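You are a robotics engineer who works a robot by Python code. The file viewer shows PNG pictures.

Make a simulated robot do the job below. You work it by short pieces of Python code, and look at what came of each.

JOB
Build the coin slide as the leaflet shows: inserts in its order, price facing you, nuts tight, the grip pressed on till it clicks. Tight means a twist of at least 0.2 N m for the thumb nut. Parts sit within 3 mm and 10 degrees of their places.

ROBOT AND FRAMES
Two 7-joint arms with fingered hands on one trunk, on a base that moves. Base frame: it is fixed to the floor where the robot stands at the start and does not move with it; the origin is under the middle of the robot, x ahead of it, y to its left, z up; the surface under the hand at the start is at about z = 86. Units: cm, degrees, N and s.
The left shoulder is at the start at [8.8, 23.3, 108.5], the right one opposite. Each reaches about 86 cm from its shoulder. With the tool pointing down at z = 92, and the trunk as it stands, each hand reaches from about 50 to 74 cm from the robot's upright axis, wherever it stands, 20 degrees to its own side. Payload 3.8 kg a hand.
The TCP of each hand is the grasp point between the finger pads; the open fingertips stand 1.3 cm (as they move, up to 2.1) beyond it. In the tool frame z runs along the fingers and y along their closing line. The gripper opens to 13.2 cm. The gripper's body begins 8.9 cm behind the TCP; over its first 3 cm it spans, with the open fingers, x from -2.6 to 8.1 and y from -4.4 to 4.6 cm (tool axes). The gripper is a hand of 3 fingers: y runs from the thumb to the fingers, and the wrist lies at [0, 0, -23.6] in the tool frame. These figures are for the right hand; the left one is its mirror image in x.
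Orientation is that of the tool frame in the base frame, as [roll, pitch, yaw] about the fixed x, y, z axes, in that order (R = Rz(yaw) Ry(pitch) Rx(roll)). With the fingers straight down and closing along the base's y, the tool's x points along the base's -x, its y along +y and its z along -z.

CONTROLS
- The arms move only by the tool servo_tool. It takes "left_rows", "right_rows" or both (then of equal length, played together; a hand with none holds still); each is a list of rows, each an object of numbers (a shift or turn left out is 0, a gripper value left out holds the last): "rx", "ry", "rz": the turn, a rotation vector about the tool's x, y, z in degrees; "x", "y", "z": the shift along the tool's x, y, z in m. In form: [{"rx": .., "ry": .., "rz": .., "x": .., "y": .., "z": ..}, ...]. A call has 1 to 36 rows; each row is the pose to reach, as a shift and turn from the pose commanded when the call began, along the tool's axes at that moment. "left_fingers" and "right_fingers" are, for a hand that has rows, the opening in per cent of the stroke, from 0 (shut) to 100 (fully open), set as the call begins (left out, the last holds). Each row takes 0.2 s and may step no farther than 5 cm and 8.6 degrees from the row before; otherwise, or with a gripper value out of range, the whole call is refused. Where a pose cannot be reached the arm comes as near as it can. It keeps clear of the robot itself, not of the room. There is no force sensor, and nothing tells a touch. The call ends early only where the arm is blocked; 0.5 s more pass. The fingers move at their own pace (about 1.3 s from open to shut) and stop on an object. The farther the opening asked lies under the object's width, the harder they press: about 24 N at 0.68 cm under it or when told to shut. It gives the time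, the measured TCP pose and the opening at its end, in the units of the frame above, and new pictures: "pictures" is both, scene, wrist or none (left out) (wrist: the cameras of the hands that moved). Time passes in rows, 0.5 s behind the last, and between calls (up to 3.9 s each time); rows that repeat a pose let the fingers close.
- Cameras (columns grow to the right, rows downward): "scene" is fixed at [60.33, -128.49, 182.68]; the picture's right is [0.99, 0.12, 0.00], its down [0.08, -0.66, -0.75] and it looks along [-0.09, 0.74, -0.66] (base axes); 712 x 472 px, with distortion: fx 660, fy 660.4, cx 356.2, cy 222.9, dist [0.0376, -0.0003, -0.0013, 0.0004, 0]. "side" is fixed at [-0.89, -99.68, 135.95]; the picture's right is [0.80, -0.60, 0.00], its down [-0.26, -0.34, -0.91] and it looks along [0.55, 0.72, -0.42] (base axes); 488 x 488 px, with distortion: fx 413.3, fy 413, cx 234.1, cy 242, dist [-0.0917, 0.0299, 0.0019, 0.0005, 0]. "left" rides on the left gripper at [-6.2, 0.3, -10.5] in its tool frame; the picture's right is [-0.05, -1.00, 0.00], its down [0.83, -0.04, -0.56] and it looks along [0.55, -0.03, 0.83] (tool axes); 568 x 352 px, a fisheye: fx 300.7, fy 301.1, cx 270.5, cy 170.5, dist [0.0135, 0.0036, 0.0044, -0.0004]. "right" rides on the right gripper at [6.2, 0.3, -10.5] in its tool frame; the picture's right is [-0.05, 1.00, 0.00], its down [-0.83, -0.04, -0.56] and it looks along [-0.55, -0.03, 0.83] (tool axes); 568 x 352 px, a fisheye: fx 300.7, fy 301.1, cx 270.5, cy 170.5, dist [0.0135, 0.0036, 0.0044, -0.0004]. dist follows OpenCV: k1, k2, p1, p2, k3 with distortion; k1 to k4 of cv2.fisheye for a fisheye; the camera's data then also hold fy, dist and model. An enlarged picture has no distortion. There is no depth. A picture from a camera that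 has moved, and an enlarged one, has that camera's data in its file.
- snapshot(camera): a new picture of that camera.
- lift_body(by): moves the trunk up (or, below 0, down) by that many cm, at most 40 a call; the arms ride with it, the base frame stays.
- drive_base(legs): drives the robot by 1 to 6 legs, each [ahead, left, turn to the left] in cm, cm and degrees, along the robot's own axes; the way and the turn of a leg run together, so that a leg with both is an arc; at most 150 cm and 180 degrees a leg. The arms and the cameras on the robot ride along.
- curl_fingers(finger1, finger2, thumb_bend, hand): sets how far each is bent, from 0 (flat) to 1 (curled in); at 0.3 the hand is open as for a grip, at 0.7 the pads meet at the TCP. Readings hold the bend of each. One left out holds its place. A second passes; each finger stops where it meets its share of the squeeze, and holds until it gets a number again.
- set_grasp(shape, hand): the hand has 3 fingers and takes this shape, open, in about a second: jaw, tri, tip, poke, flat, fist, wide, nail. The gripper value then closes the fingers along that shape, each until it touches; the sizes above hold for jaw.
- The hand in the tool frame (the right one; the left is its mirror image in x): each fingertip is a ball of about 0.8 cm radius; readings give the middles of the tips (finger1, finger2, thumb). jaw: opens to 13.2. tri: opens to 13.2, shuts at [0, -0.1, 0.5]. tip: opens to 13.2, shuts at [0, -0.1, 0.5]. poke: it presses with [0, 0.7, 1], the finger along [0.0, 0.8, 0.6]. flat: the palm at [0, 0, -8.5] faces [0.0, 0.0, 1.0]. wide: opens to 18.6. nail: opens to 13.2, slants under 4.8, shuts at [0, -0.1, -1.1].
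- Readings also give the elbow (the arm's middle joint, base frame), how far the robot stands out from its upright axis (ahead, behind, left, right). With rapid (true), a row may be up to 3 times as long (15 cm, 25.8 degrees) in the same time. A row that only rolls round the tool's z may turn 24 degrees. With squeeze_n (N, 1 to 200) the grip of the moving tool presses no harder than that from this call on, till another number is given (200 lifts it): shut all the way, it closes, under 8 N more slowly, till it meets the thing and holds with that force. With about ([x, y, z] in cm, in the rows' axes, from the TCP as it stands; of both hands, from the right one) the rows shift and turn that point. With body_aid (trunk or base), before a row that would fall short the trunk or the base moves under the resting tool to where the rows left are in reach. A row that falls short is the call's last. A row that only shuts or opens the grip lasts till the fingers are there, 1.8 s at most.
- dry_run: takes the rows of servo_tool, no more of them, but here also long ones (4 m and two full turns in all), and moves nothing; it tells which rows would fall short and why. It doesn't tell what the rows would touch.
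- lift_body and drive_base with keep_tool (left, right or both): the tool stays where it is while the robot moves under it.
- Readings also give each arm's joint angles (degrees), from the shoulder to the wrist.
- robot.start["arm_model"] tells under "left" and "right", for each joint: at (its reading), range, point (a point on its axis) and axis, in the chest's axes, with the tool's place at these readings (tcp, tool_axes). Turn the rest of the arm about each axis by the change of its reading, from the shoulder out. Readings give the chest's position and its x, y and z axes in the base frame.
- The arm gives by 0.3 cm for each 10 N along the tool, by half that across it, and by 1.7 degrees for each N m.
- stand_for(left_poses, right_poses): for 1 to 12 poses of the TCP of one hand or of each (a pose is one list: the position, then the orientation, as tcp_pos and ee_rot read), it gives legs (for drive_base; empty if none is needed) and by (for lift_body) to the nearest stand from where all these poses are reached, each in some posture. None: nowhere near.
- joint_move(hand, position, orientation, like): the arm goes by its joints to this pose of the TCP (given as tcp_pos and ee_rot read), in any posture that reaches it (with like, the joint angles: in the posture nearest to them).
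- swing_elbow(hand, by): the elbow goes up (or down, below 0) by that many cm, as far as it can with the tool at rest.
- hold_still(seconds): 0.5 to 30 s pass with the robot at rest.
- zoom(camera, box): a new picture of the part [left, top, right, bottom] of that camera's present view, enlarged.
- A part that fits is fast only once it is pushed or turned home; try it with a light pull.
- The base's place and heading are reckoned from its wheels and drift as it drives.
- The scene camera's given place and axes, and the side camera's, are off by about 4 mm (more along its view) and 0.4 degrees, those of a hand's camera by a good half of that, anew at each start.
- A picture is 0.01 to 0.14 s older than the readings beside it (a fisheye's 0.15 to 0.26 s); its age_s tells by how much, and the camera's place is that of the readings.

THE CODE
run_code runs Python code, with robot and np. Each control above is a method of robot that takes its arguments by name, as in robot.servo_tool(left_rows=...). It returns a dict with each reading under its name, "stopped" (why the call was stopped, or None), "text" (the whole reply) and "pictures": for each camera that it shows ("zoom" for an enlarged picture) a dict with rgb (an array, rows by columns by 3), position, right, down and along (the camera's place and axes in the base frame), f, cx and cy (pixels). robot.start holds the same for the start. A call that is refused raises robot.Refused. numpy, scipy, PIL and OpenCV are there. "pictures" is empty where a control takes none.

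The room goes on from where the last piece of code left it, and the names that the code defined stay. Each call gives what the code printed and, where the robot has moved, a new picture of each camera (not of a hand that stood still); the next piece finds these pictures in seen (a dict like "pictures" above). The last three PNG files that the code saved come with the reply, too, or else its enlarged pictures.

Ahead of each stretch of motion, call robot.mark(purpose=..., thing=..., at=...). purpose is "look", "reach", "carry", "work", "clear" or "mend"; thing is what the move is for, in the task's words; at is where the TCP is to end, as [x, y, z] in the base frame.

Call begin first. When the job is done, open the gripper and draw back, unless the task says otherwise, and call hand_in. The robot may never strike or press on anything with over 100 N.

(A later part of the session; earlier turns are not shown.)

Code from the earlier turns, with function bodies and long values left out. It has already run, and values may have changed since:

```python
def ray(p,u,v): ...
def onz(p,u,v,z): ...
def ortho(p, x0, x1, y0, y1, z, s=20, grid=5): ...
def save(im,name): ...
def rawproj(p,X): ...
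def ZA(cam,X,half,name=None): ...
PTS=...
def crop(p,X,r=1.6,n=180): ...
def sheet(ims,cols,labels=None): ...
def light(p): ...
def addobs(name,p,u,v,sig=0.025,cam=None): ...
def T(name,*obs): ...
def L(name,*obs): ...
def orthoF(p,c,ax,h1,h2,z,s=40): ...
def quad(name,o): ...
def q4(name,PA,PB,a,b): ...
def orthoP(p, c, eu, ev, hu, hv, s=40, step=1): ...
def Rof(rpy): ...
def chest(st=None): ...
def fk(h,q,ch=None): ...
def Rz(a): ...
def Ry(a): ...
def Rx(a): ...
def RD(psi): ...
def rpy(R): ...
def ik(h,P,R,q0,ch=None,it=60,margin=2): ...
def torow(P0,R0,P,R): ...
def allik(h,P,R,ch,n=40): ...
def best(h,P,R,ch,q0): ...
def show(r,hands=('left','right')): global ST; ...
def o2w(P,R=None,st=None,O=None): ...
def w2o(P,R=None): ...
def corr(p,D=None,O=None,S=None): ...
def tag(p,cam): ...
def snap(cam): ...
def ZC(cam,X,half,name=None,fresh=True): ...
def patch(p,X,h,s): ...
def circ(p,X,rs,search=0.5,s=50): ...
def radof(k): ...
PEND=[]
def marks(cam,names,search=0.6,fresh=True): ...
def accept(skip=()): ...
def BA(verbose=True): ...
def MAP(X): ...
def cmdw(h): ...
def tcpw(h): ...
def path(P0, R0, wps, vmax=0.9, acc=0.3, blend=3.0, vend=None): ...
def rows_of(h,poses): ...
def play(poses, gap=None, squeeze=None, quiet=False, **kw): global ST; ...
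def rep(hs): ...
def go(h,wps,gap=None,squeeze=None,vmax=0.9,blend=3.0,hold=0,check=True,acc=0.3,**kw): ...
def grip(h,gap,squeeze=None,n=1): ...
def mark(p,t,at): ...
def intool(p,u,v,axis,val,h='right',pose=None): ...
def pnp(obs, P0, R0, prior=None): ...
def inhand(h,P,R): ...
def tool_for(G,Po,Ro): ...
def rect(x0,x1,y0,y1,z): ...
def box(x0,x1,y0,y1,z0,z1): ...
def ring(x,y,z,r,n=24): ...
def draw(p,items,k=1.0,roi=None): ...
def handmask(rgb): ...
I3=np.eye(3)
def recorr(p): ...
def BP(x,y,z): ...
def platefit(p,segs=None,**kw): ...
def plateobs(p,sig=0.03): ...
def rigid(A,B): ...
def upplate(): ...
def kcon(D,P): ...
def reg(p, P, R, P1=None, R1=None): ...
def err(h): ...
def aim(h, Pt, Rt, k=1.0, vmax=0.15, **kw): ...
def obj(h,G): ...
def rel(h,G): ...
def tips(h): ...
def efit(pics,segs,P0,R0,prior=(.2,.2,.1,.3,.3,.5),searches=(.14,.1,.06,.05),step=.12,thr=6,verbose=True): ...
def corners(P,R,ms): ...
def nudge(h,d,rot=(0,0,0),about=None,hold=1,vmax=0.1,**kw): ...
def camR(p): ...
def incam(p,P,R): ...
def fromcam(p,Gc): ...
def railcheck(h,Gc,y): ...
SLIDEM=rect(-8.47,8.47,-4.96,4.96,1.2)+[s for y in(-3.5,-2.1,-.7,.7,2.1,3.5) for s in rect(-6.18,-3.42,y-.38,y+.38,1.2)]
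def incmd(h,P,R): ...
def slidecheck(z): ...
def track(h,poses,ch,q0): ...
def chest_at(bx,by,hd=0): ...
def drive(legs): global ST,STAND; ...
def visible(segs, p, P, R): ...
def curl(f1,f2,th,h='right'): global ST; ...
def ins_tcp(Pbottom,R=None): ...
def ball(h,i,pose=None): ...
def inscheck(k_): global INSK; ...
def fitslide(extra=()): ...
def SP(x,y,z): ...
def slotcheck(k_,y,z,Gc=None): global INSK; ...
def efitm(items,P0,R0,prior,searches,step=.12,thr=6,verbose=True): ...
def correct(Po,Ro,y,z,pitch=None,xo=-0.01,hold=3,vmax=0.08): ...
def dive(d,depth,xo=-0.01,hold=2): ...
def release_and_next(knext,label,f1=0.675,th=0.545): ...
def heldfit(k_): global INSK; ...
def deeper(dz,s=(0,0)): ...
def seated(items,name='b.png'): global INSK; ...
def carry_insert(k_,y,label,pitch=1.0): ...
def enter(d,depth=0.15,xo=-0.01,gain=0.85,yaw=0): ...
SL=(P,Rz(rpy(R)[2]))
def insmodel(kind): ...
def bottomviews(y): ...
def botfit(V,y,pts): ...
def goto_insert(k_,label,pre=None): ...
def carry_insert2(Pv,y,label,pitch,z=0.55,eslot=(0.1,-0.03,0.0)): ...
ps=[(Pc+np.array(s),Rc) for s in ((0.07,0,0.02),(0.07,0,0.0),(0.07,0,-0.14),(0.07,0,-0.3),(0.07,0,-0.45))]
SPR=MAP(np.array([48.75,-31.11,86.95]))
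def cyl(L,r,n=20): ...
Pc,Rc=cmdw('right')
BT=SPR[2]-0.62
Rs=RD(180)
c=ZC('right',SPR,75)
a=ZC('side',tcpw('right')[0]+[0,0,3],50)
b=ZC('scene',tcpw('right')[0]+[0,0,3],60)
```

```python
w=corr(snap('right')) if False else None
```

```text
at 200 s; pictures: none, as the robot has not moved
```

```python
Pt,Rt=tcpw('right')
for nm,(u,v),z in (('far L',(207,96),SPR[2]),('far R',(313,93),SPR[2]),('near L',(239,452),SPR[2]),('near R',(326,447),SPR[2])):
    X=onz(c,u,v,z); print(nm,X.round(2),(Rt.T@(X-Pt)).round(2))
for nm,(u,v) in (('bFL',(119,32)),('bFR',(399,16)),('bNL',(174,461)),('bNR',(397,452))):
    X=onz(c,u,v,BT); print(nm,X.round(2))
# knuckles
k1=ZC('right',Pt+Rt@[2,5,-3],90); k2=ZC('right',Pt+Rt@[1,-5,-3],90,fresh=False)
def grid(p,x,ys,zs):
    S=[([x,y,zs[0]],[x,y,zs[-1]]) for y in ys]+[([x,ys[0],z],[x,ys[-1],z]) for z in zs]
    return draw(p,[(S,Pt,Rt,(255,255,0))])
save(np.hstack([grid(k2,0.95,[-7,-6,-5,-4,-3,-2],[-5,-4,-3,-2,-1,0]),grid(k1,2.1,[2,3,4,5,6,7],[-5,-4,-3,-2,-1,0])]),'a.png')
```

```text
far L [ 51.23 -30.29  86.85] [ 2.54 -0.58  1.37]
far R [ 51.2  -31.46  86.85] [2.5  0.59 1.38]
near L [ 46.36 -30.28  86.85] [-2.33 -0.6   1.37]
near R [ 46.38 -31.46  86.85] [-2.32  0.58  1.38]
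bFL [ 51.81 -29.32  86.23]
bFR [ 51.82 -32.46  86.23]
bNL [ 45.8  -29.29  86.23]
bNR [ 45.79 -32.49  86.23]
at 200 s; pictures: a.png
```

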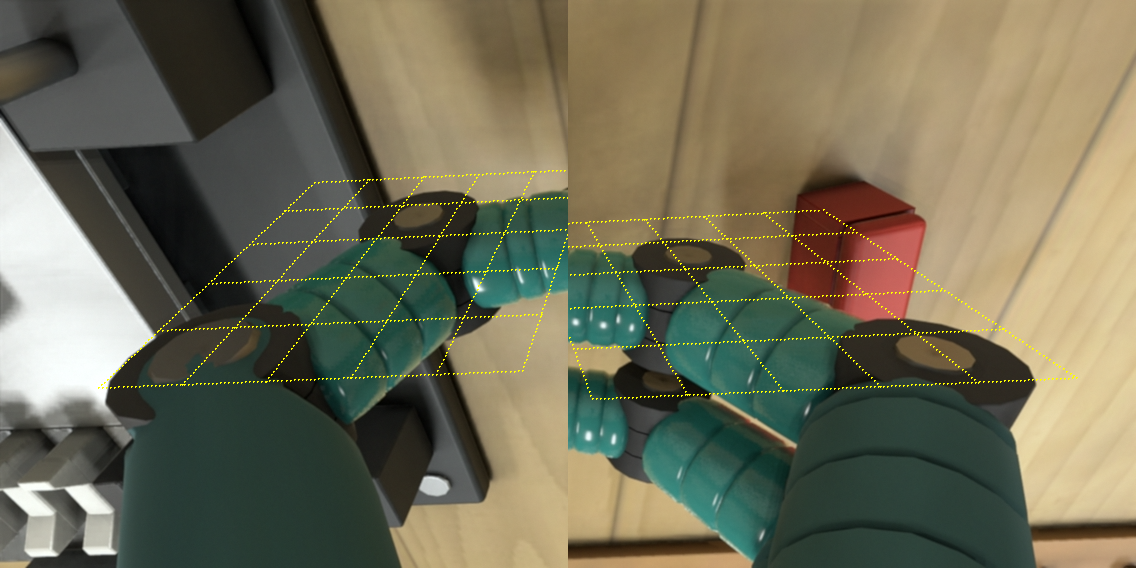

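```python
Pc,Rc=cmdw('right')
go('right',[([Pc[0]+0.08,Pc[1]+0.06,BT+0.0],Rs)],gap=1.8,vmax=0.12,hold=2,check=False)
c=ZC('right',SPR,75); a=ZC('side',SPR,18); 
Pt,Rt=tcpw('right')
save(np.hstack([c['rgb'][40:528],a['rgb']]),'a.png')
```

```text
t 201.8 right tcp [ 49.01 -31.04  86.38] err [ 0.17 -0.06  0.15] [-0.3  0.1  0.1] gap 1.79 tips [[1.19, 1.69, -1.1], [-1.14, 1.67, -1.11], [-0.01, -1.8, -1.22]] q [107, 77, -75, 110, -84, 85, -32]
at 202 s; pictures: scene, right, side, a.png
```

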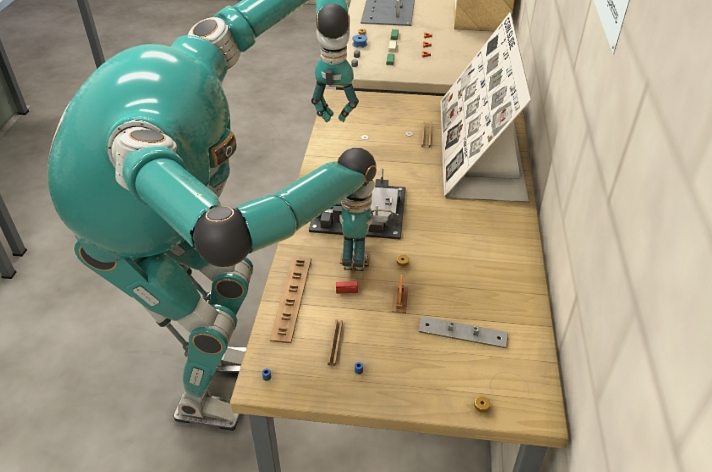

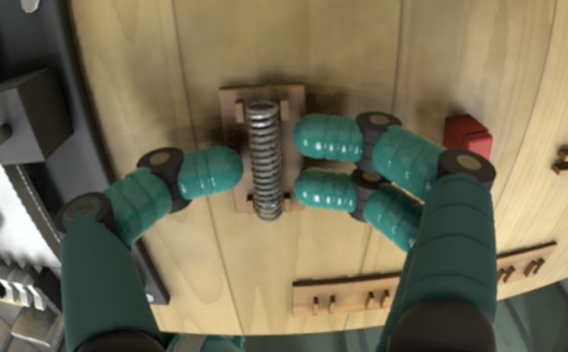

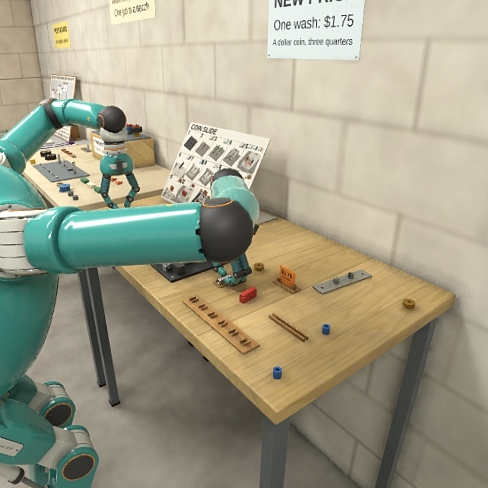

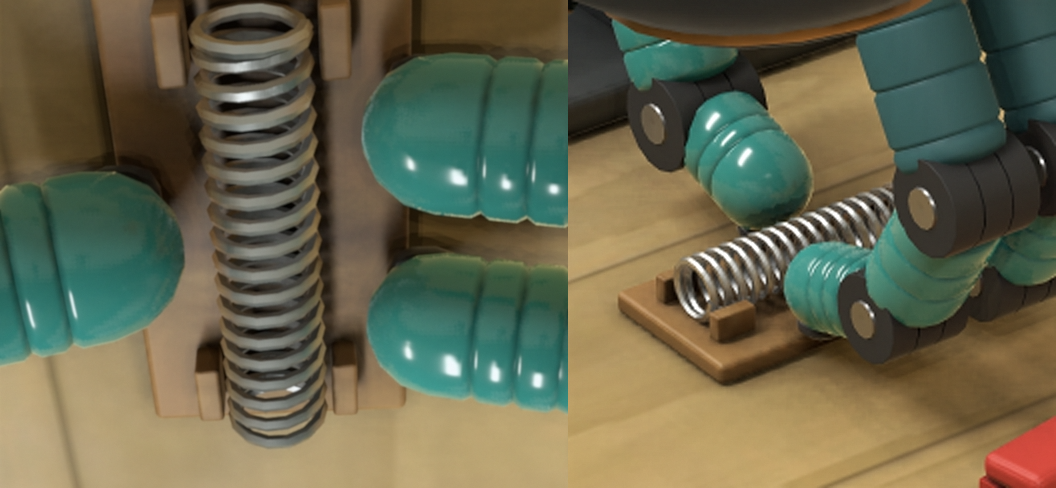

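```python
Pc,Rc=cmdw('right')
play({'right':[(Pc+[-0.03,0.05,-0.1],Rc)]*7},{'right':0},squeeze=8)
c=ZC('right',SPR,75); a=ZC('side',SPR,18); 
save(np.hstack([c['rgb'][20:508],a['rgb']]),'a.png')
```

```text
t 203.6 right tcp [ 48.87 -30.89  86.1 ] err [ 0.06  0.04 -0.03] [-0.3 -0.   0. ] gap 0.72 tips [[1.21, 1.09, -1.07], [-1.19, 1.12, -1.07], [-0.05, -1.29, -1.31]] q [107, 77, -75, 111, -84, 85, -32]
at 204 s; pictures: scene, right, side, a.png
```

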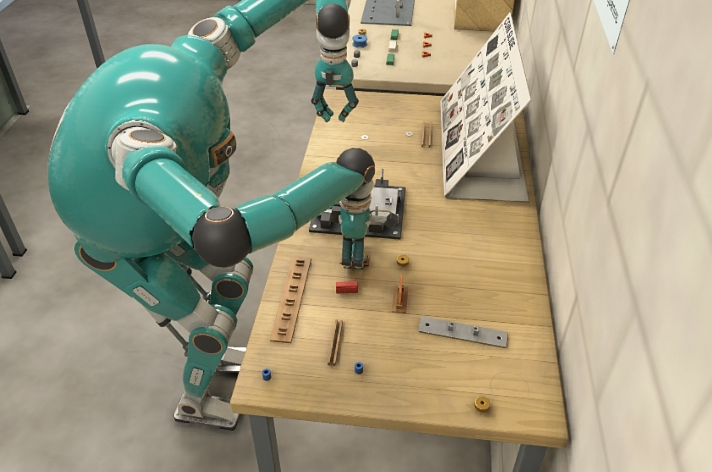

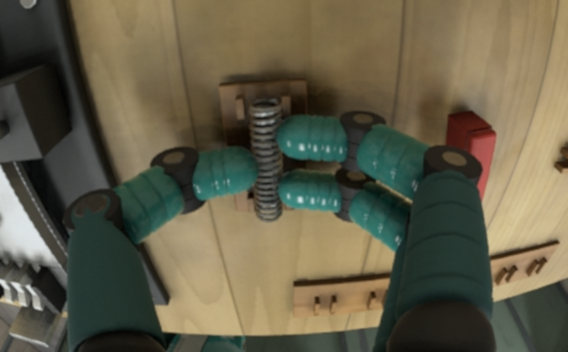

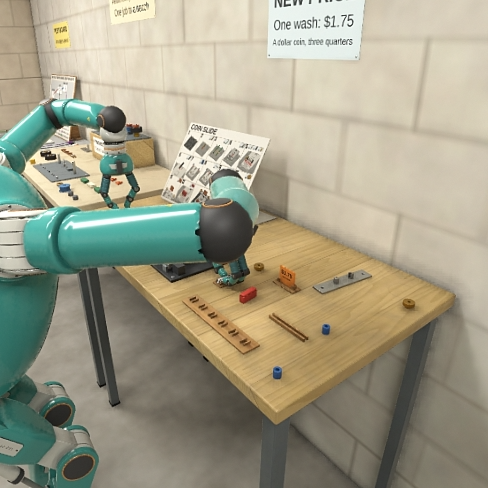

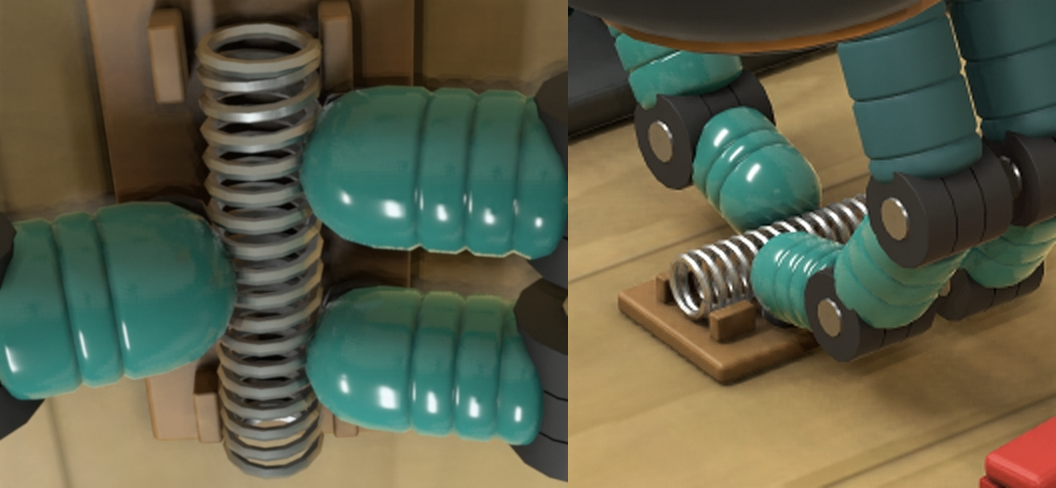

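```python
zs=BT+0.63
A=[onz(c,u,v+20,zs) for u,v in ((195,50),(322,47),(221,442),(323,440))]
F=(A[0]+A[1])/2; N=(A[2]+A[3])/2; print([x.round(2) for x in A],np.linalg.norm(F-N))
Ps=(F+N)/2; Rsp=Rz(np.degrees(np.arctan2((F-N)[1],(F-N)[0]))); print(Ps,rpy(Rsp))
G=inhand('right',Ps,Rsp); GC=incam(c,Ps,Rsp); print(G[0])
Pt,Rt=tool_for(G,SP(4.4+0.15,0,0.6+1.05),SL[1]@Rx(0)); Pt=Pt-[0.08,0,0.03]
Pc,Rc=cmdw('right'); print(Pt,rpy(Rt))
mark('carry','spring',Pt-[0.1,0,0.7])
go('right',[(Pc+[0,0,1.6],Rc,0.16),(Pc+[0.5,1,8.6],Rc),([Pt[0],Pt[1]-2,95.2],Rt),(Pt+[0.1,0,3.2],Rt,0.5),(Pt,Rt,0.2)],blend=1.5,hold=3)
X=SP(4.4,0,0.7)
c=ZC('right',X,80); l=ZC('left',X,50); a=ZC('side',X,22); b=ZC('scene',X,26)
save(np.hstack([draw(c,[(SLIDEM,*SL,(0,0,255))]),draw(l,[(SLIDEM,*SL,(0,0,255))])]),'a.png'); save(np.hstack([a['rgb'][:470],b['rgb'][:470]]),'b.png')
```

```text
[array([ 51.2 , -30.32,  86.86]), array([ 51.16, -31.51,  86.86]), array([ 46.34, -30.16,  86.86]), array([ 46.3 , -31.37,  86.86])] 4.866182066002491
[ 48.748 -30.84   86.864] [ 0.     0.    -1.829]
[-0.118 -0.042 -0.765]
[ 52.249 -15.024  89.653] [179.7    0.     1.67]
t 207.1 right tcp [ 52.24 -15.01  89.51] err [-0.01  0.01 -0.14] [ 0.2 -0.1  0. ] gap 0.6 tips [[1.21, 1.09, -1.07], [-1.22, 0.99, -1.12], [0.06, -1.3, -1.22]] q [117, 50, -75, 94, -83, 91, -22]
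at 207 s; pictures: scene, right, side, a.png, b.png
```

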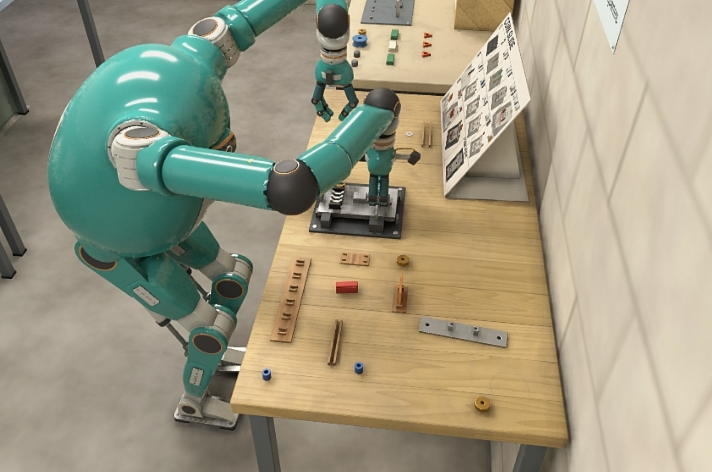

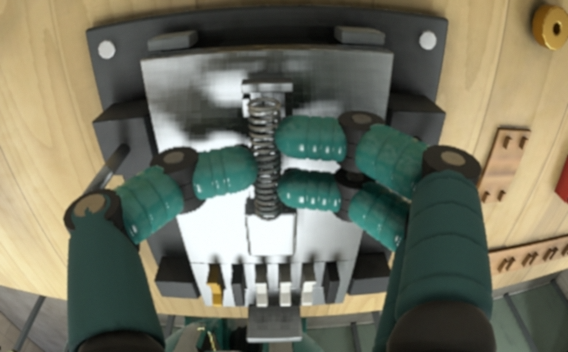

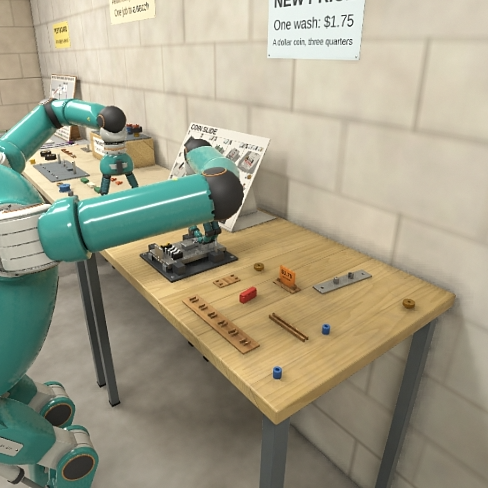

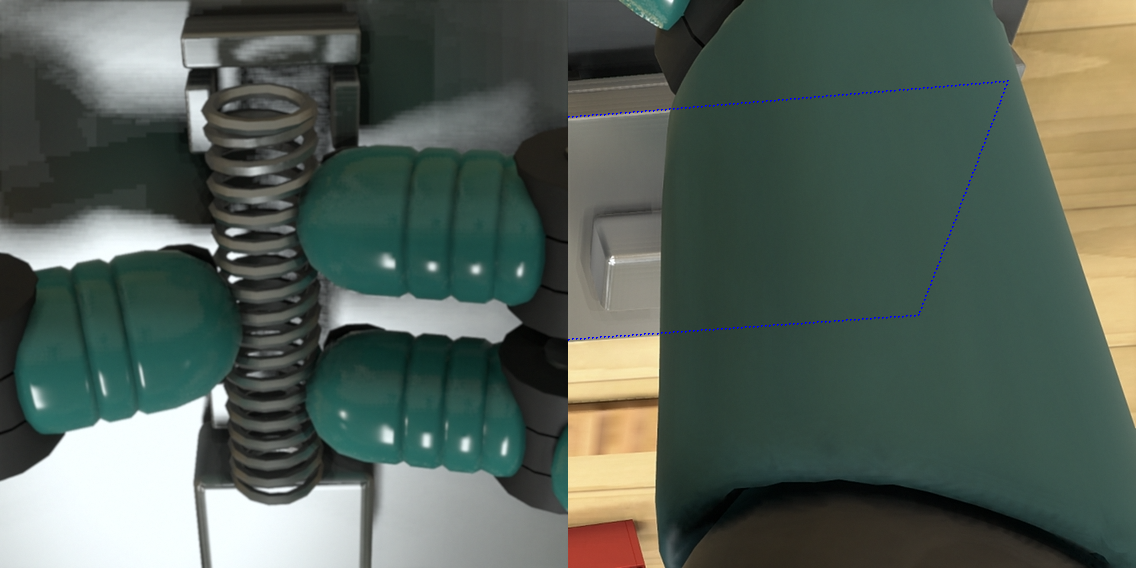

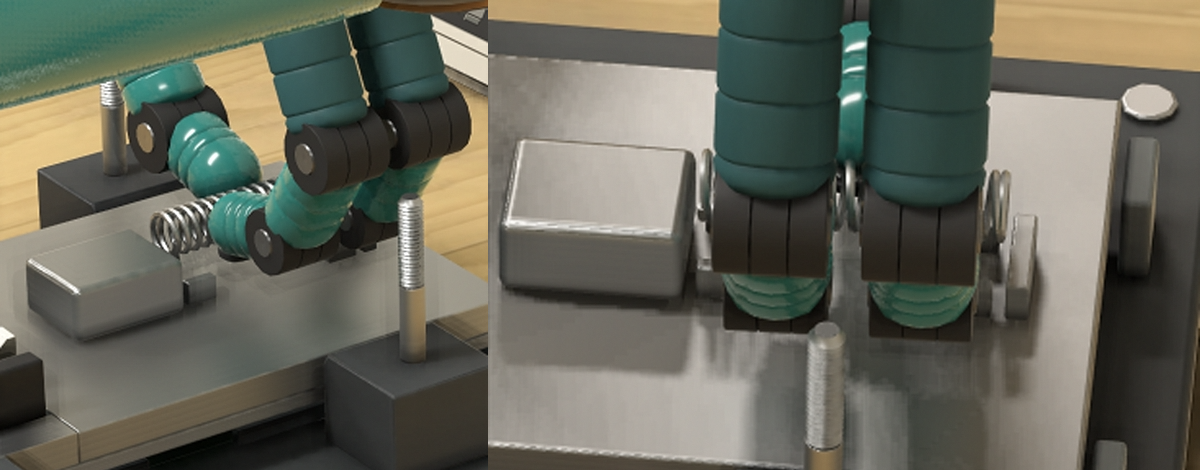

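```python
SEAT=rect(-1.15,1.85,-1.15,1.15,2.6)+rect(6.95,7.38,-1.15,1.15,1.95)+rect(1.85,2.8,.65,.9,1.9)+rect(1.85,2.8,-.9,-.65,1.9)+rect(6,6.9,.65,.9,1.9)+rect(6,6.9,-.9,-.65,1.9)
def springviews():
    X=SP(4.4,0,1.0)
    c=ZC('right',X,80); cw=ZC('right',X,150,fresh=False)
    Pf,Rf=efit([cw],SLIDEM,*SL,prior=(.3,.3,.2,.15,.15,.3),searches=(.25,.18,.1,.06,.05),thr=3); c=reg(c,Pf,Rf,*SL)
    b=ZC('scene',X,18); a=ZC('side',X,14)
    save(np.hstack([draw(c,[(SEAT,*SL,(0,0,255))]),draw(a,[(SEAT,*SL,(0,0,255))],568/488)]),'a.png'); save(draw(b,[(SEAT,*SL,(0,0,255))],1.5),'b.png'); return c,a,b
c,a,b=springviews()
def toS(X): return SL[1].T@(X-SP(0,0,0))
P_,R_=fromcam(c,GC); print(toS(P_).round(2),rpy(SL[1].T@R_).round(1))
```

```text
efit d [0.268 0.066 0.149] rot [-0.   -0.06  0.26] n 578 of 794 med 0.012
[4.37 0.07 1.48] [-0.1  0.1 -0.1]
at 207 s; pictures: a.png, b.png
```

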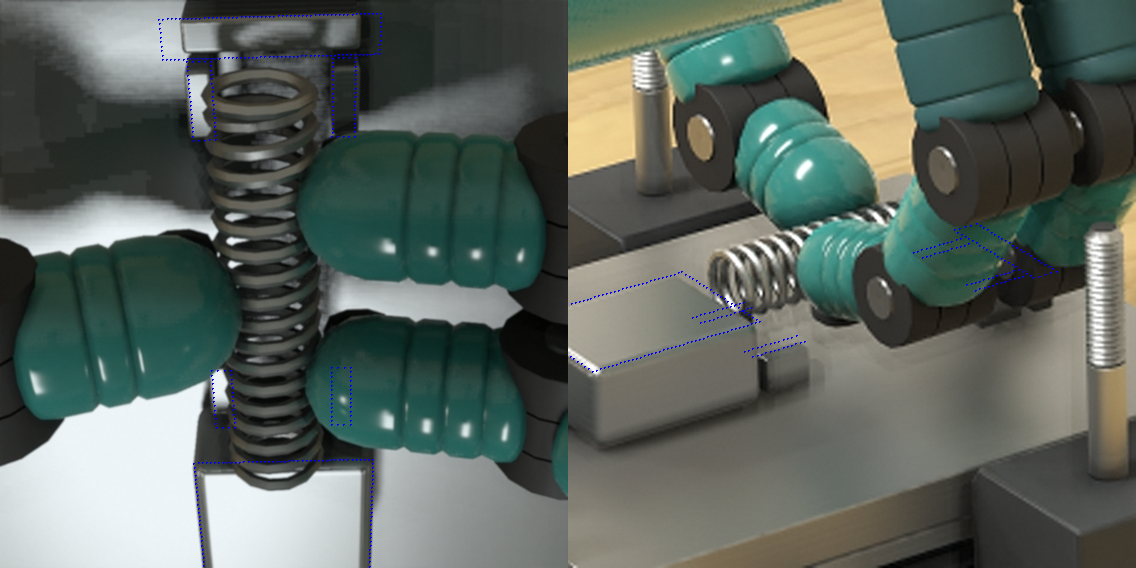

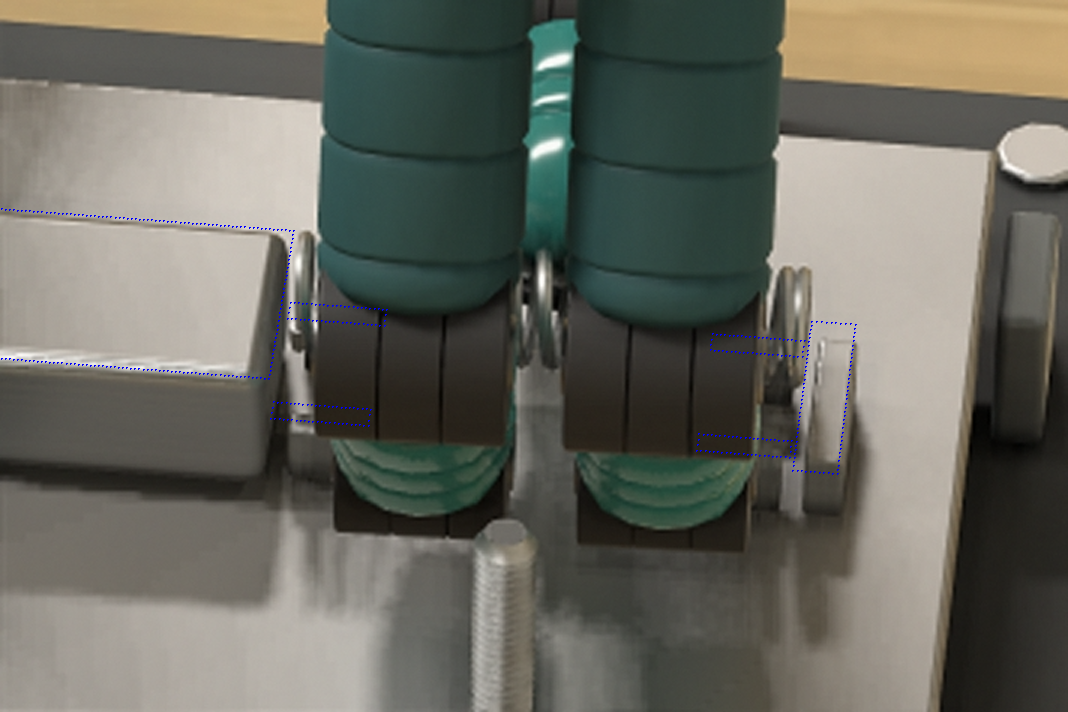

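```python
def onS(p,u,v,axis,val,k=1.0):
    o,d=ray(p,(u+.5)/k-.5,(v+.5)/k-.5); o=toS(o); d=SL[1].T@d; return o+d*(val-o[axis])/d[axis]
for nm,u,v,ax,val in (('near end',290,290,1,-0.35),('far end',810,310,1,-0.35),('ring top',795,267,1,0.45),('blk rear bottom',262,474,2,0),('blk rear mid',281,400,1,-0.9),('wall in top',817,343,2,0.75),('wall in front bottom',803,508,2,0),('wall out front bottom',838,512,2,0),('guide near',289,470,2,0)):
    print(nm,onS(b,u,v,ax,val,1.5).round(2))
for nm,u,v,z in (('wall in L',183,53,.75),('wall in R',359,50,.75),('wall out L',182,17,.75),('gL in',212,68,.7),('gR in',333,66,.7),('far ring L',204,96,1.48),('far ring R',317,93,1.48),('near ring L',231,462,1.48),('near ring R',324,458,1.48),('blk L',194,466,1.4),('blk R',374,463,1.4)):
    print(nm,onS(c,u,v,2,z).round(2))
```

```text
near end [ 1.97 -0.35  1.86]
far end [ 7.01 -0.35  2.1 ]
ring top [6.81 0.45 1.97]
blk rear bottom [ 1.78 -0.92  0.  ]
blk rear mid [ 1.95 -0.9   0.93]
wall in top [7.04 0.81 0.75]
wall in front bottom [ 7.05 -0.81  0.  ]
wall out front bottom [ 7.4  -0.84  0.  ]
guide near [ 2.03 -0.83  0.  ]
wall in L [7.01 0.92 0.75]
wall in R [ 6.99 -0.94  0.75]
wall out L [7.39 0.9  0.75]
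gL in [6.82 0.63 0.7 ]
gR in [ 6.81 -0.66  0.7 ]
far ring L [6.81 0.67 1.48]
far ring R [ 6.81 -0.47  1.48]
near ring L [1.92 0.66 1.48]
near ring R [ 1.95 -0.53  1.48]
blk L [1.79 1.15 1.4 ]
blk R [ 1.77 -1.17  1.4 ]
at 207 s; pictures: none, as the robot has not moved
```

```python
Pc,Rc=cmdw('right')
ps=[(Pc+np.array(s),Rc) for s in ((-0.05,-0.06,-0.08),(-0.06,-0.06,-0.24),(-0.06,-0.06,-0.42),(-0.06,-0.06,-0.56))]
play({'right':ps+[ps[-1]]*3})
c,a,b=springviews()
P_,R_=fromcam(c,GC); print(toS(P_).round(2),rpy(SL[1].T@R_).round(1))
```

```text
t 209.0 right tcp [ 52.19 -14.95  89.15] err [0.   0.13 0.06] [ 0.2 -0.2  0. ] gap 0.61 tips [[1.15, 0.9, -1.09], [-1.22, 0.99, -1.12], [0.06, -1.3, -1.22]] q [118, 51, -77, 95, -82, 89, -22]
efit d [ 0.258 -0.07   0.085] rot [-0.02 -0.07  0.27] n 576 of 794 med 0.01
[ 4.28 -0.02  1.02] [-0.1 -0.1 -0.1]
at 209 s; pictures: scene, right, side, a.png, b.png
```

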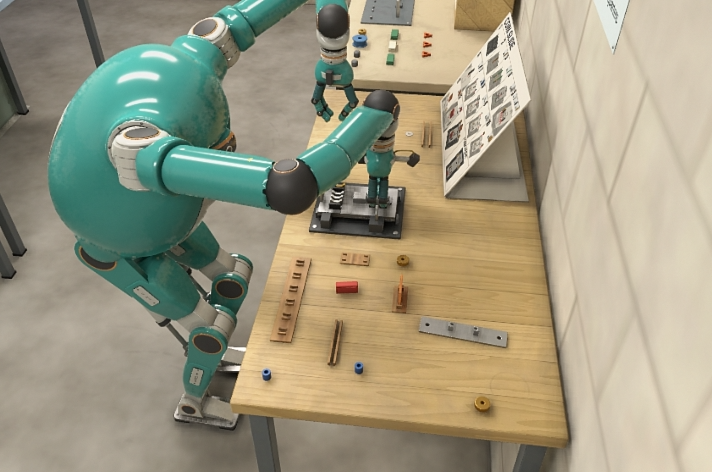

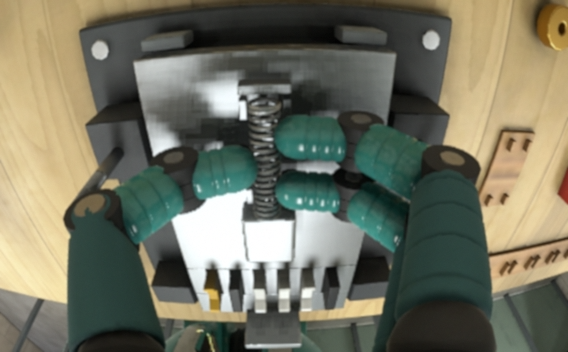

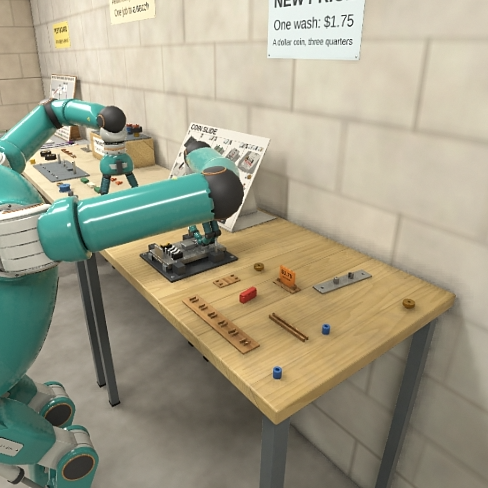

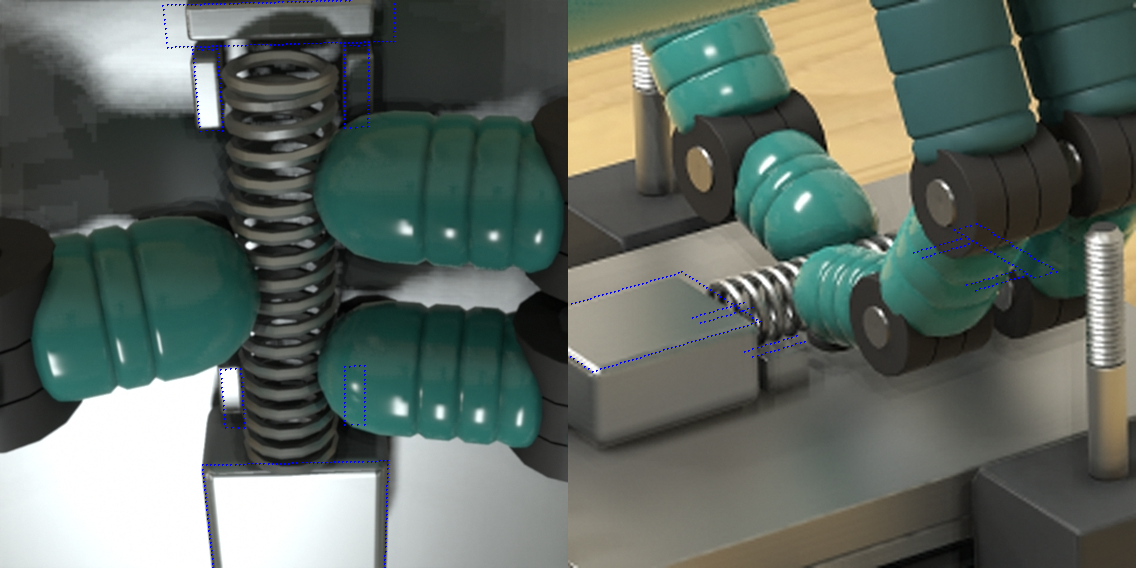

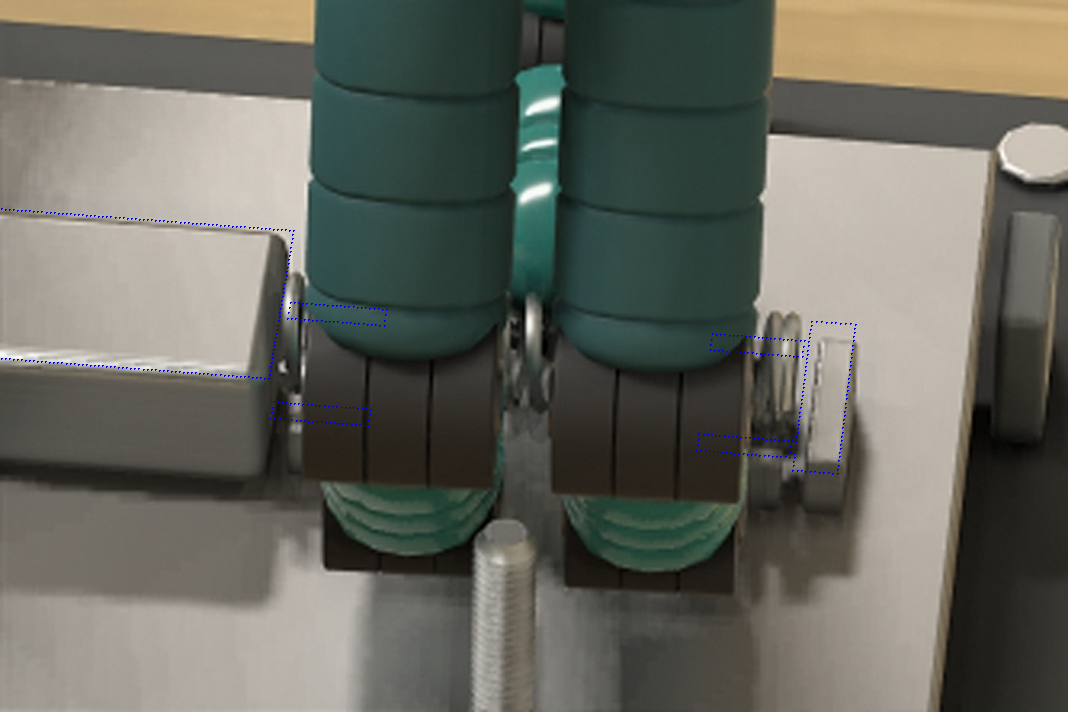

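```python
mark('clear','spring',cmdw('right')[0]+[0,0,6])
Pc,Rc=cmdw('right')
play({'right':[(Pc+[0.04,0,0],Rc)]*3},{'right':1.45})
c,a,b=springviews()
```

```text
t 210.4 right tcp [ 52.18 -14.94  89.1 ] err [-0.05  0.14  0.01] [ 0.2 -0.2  0. ] gap 1.41 tips [[1.14, 1.39, -1.1], [-1.22, 1.4, -1.07], [0.06, -1.7, -1.23]] q [117, 51, -77, 95, -82, 89, -22]
efit d [ 0.26  -0.079  0.097] rot [-0.02 -0.06  0.22] n 584 of 794 med 0.011
at 210 s; pictures: scene, right, side, a.png, b.png
```

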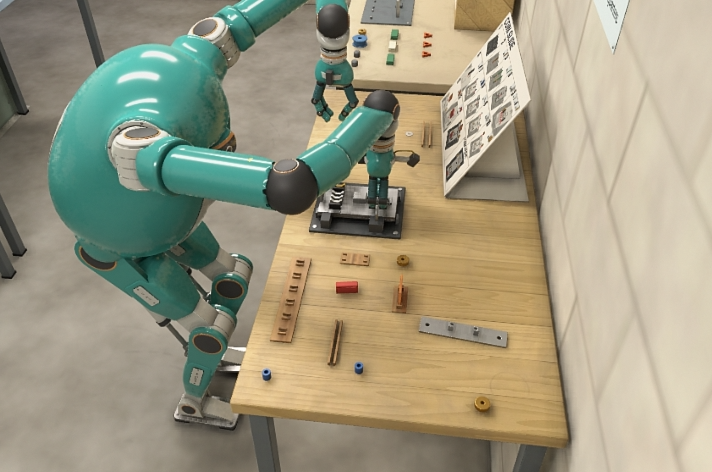

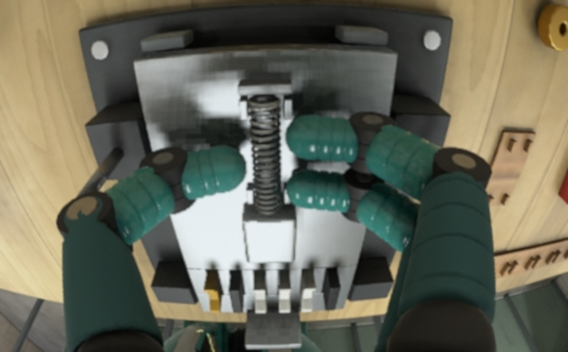

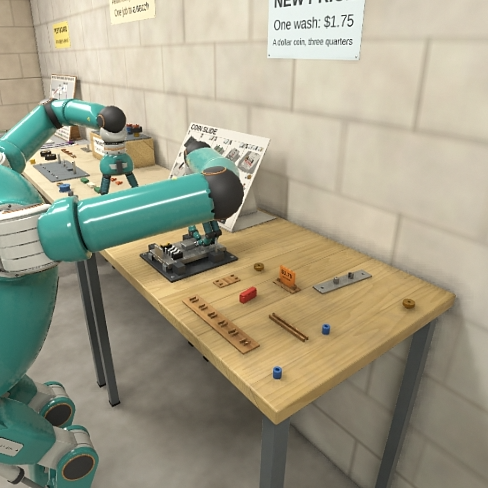

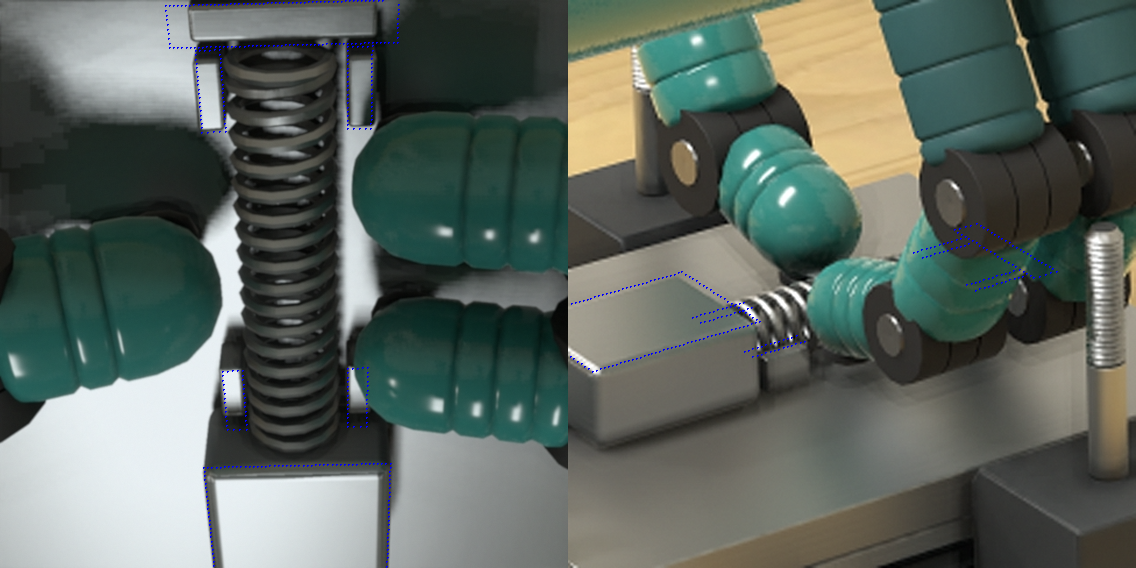

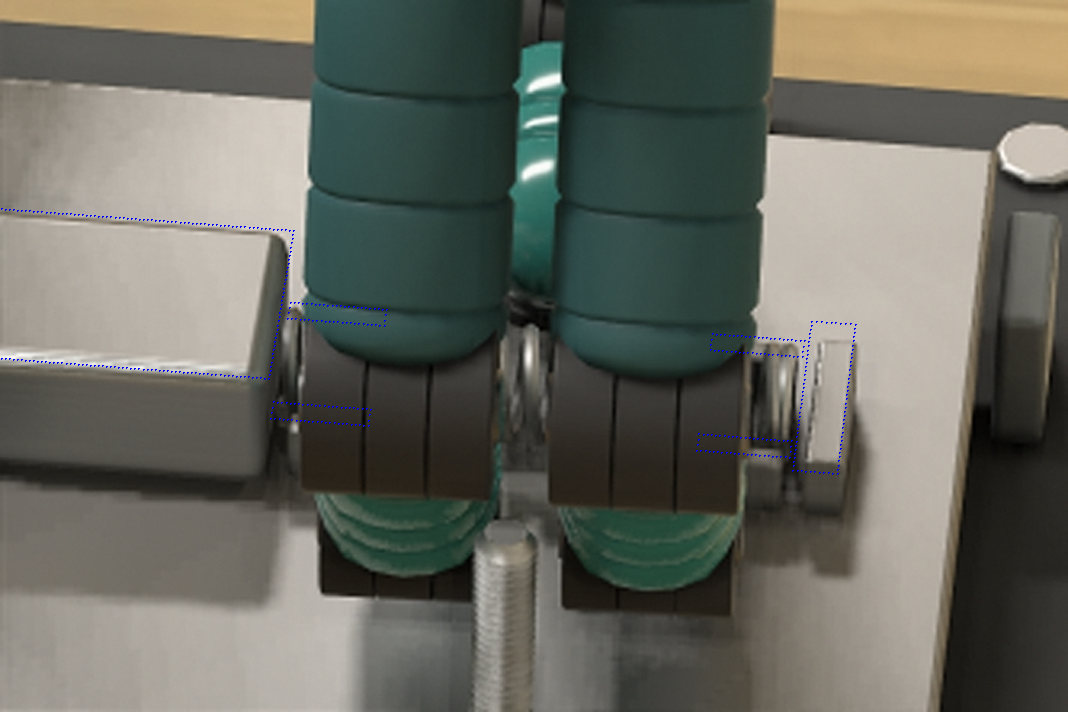

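```python
PEND.clear()
v=marks('scene',['sp1','sp2'])+marks('side',['sp1','sp2']); PEND.clear()
save(np.hstack(v),'a.png')
def ringm(r,z,n=24):
    pts=[[r*np.cos(a),r*np.sin(a),z] for a in np.linspace(0,2*np.pi,n+1)]; return list(zip(pts,pts[1:]))
STUDM=ringm(0.3,6.28,12)+ringm(0.3,2.3,12)
ims=[]
for cam,h in(('scene',24),('side',18)):
    X=BP(4.5,-6.6,4.4); p=ZC(cam,X,h); q=crop(p,X,2.6,520); ims.append(draw(q,[(STUDM,BP(4.5,-6.6,0),I3,(255,0,0))]))
save(np.hstack(ims),'b.png')
for k in('sp1','sp2'):
    P=PTS[k]; print(k,robot.dry_run(right_rows=rows_of('right',[(np.array([P[0],P[1],95]),RD(180)),(np.array([P[0],P[1],85.9]),RD(180))]))['text'])
```

```text
0 scene sp1 [-0.008 -0.007]
1 scene sp2 [-0.003  0.009]
2 side sp1 [-0.018 -0.03 ]
3 side sp2 [-0.007 -0.002]
sp1 every row is in reach
right fingertips at the last pose, as now bent (base frame): [[54.3, -60.1, 87.1], [51.9, -60.1, 87.1], [53.0, -57.0, 87.2]]
sp2 every row is in reach
right fingertips at the last pose, as now bent (base frame): [[38.5, -63.4, 87.1], [36.1, -63.4, 87.1], [37.3, -60.3, 87.2]]
at 210 s; pictures: scene, side, a.png, b.png
```

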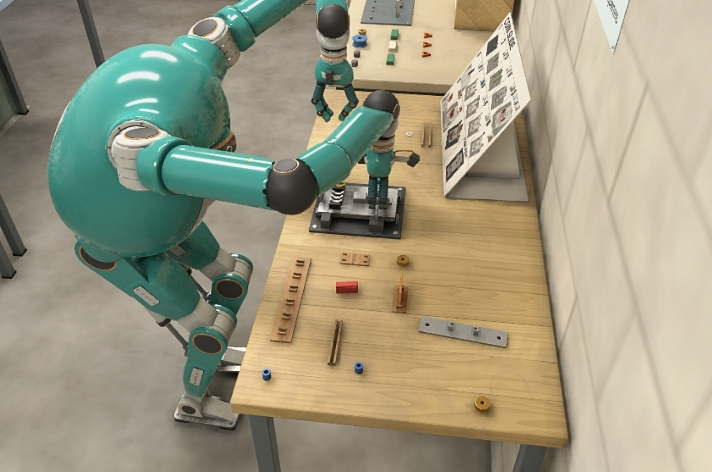

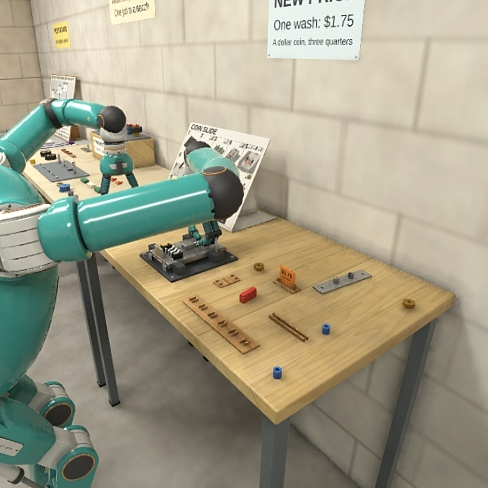

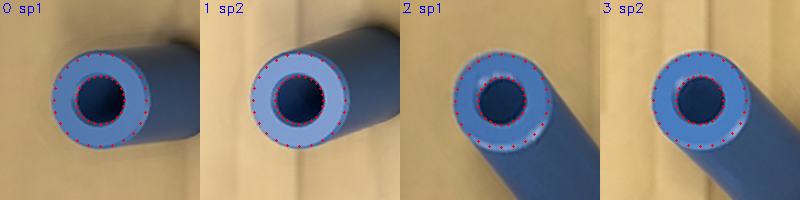

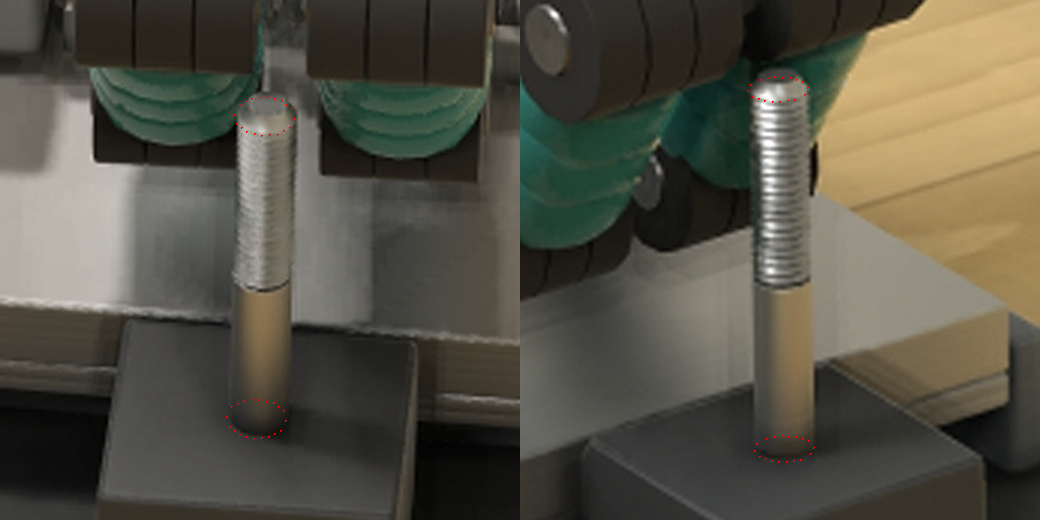

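```python
ZTw=85.83
def goto_spacer(k,up=5.6):
    P=PTS[k]; Pg=np.array([P[0],P[1]+0.2,ZTw+0.03]); Pc,Rc=cmdw('right'); Rs=RD(180)
    mark('reach','spacer',Pg)
    ps=path(Pc,Rc,[(Pc+[0,0,up],Rc,0.4),([Pc[0]*.8+Pg[0]*.2,Pc[1]*.7+Pg[1]*.3,96],Rs),(Pg+[0,1,6],Rs),(Pg+[0,0,2.0],Rs,0.4)],blend=1.5,acc=0.35)
    n=next(i for i,p in enumerate(ps) if p[0][2]>94)
    return ps,n,Pg
ps,n,Pg=goto_spacer('sp1'); print(len(ps),n)
print(robot.dry_run(right_rows=rows_of('right',ps))['text'][:200])
play({'right':ps+[ps[-1]]*2})
def spfit(k,z=None):
    X=PTS[k].copy(); 
    c=ZC('right',X,45); Y,vis=circ(c,X,[0.37,0.7],0.5); Pt,Rt=tcpw('right'); print('seen',(Y-X).round(2),'in tool',(Rt.T@(Y-Pt)).round(2),'vs cmd',(Y-cmdw('right')[0]).round(2))
    save(draw(c,[(ringm(.7,0)+ringm(.37,0)+ringm(.7,-1.6),Y,I3,(255,0,0))]),'a.png'); return Y,c
Y,c=spfit('sp1')
```

```text
17 3
every row is in reach
right fingertips at the last pose, as now bent (base frame): [[54.2, -59.9, 89.1], [51.8, -59.9, 89.1], [53.0, -56.8, 89.2]]
t 214.5 right tcp [ 52.86 -58.39  88.04] err [ 0.24 -0.04  0.18] [ 0.  -0.2  0. ] gap 1.45 tips [[1.25, 1.53, -0.92], [-1.16, 1.46, -1.12], [-0.02, -1.63, -1.23]] q [102, 94, -78, 78, -78, 85, -82]
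seen [0.2  0.14 0.  ] in tool [-0.03  0.02  0.6 ] vs cmd [ 0.2  -0.06 -0.42]
at 215 s; pictures: scene, right, side, a.png
```

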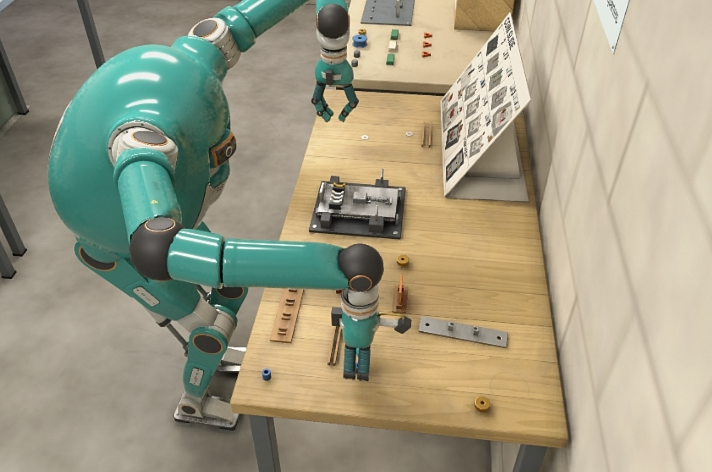

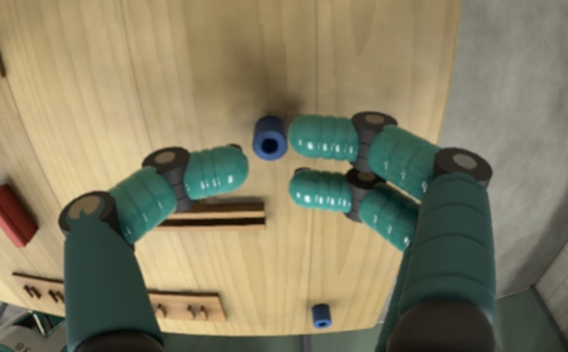

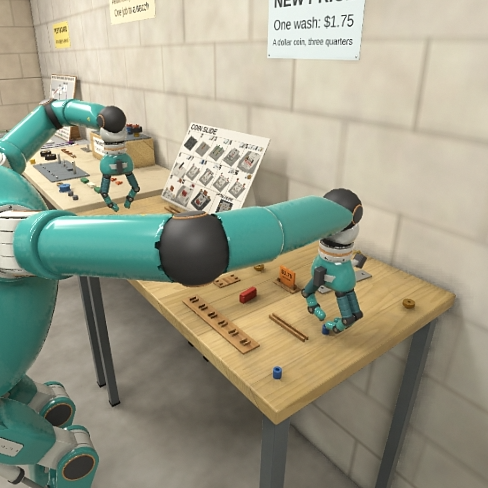

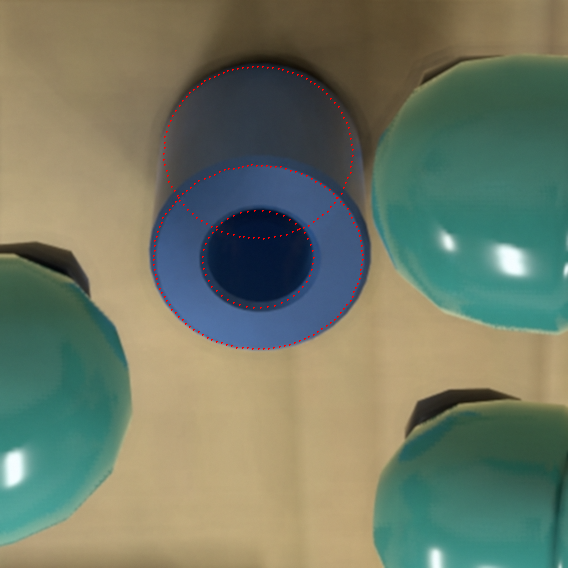

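```python
Pc,Rc=cmdw('right')
go('right',[(Pc+[0.0,0.16,-0.3],Rc),(np.array([Pc[0],Pc[1]+0.16,ZTw+0.0]),Rc)],gap=2.0,vmax=0.14,blend=0.3,hold=2,check=False)
Y,c=spfit('sp1')
```

```text
t 215.8 right tcp [ 52.76 -58.14  85.87] err [0.14 0.05 0.04] [ 0.  -0.2  0. ] gap 1.87 tips [[1.2, 1.77, -1.1], [-1.18, 1.79, -1.12], [0.01, -1.91, -1.22]] q [100, 93, -78, 79, -78, 82, -81]
seen [0.11 0.1  0.  ] in tool [-0.02  0.31 -1.57] vs cmd [ 0.11 -0.26  1.61]
at 216 s; pictures: scene, right, side, a.png
```

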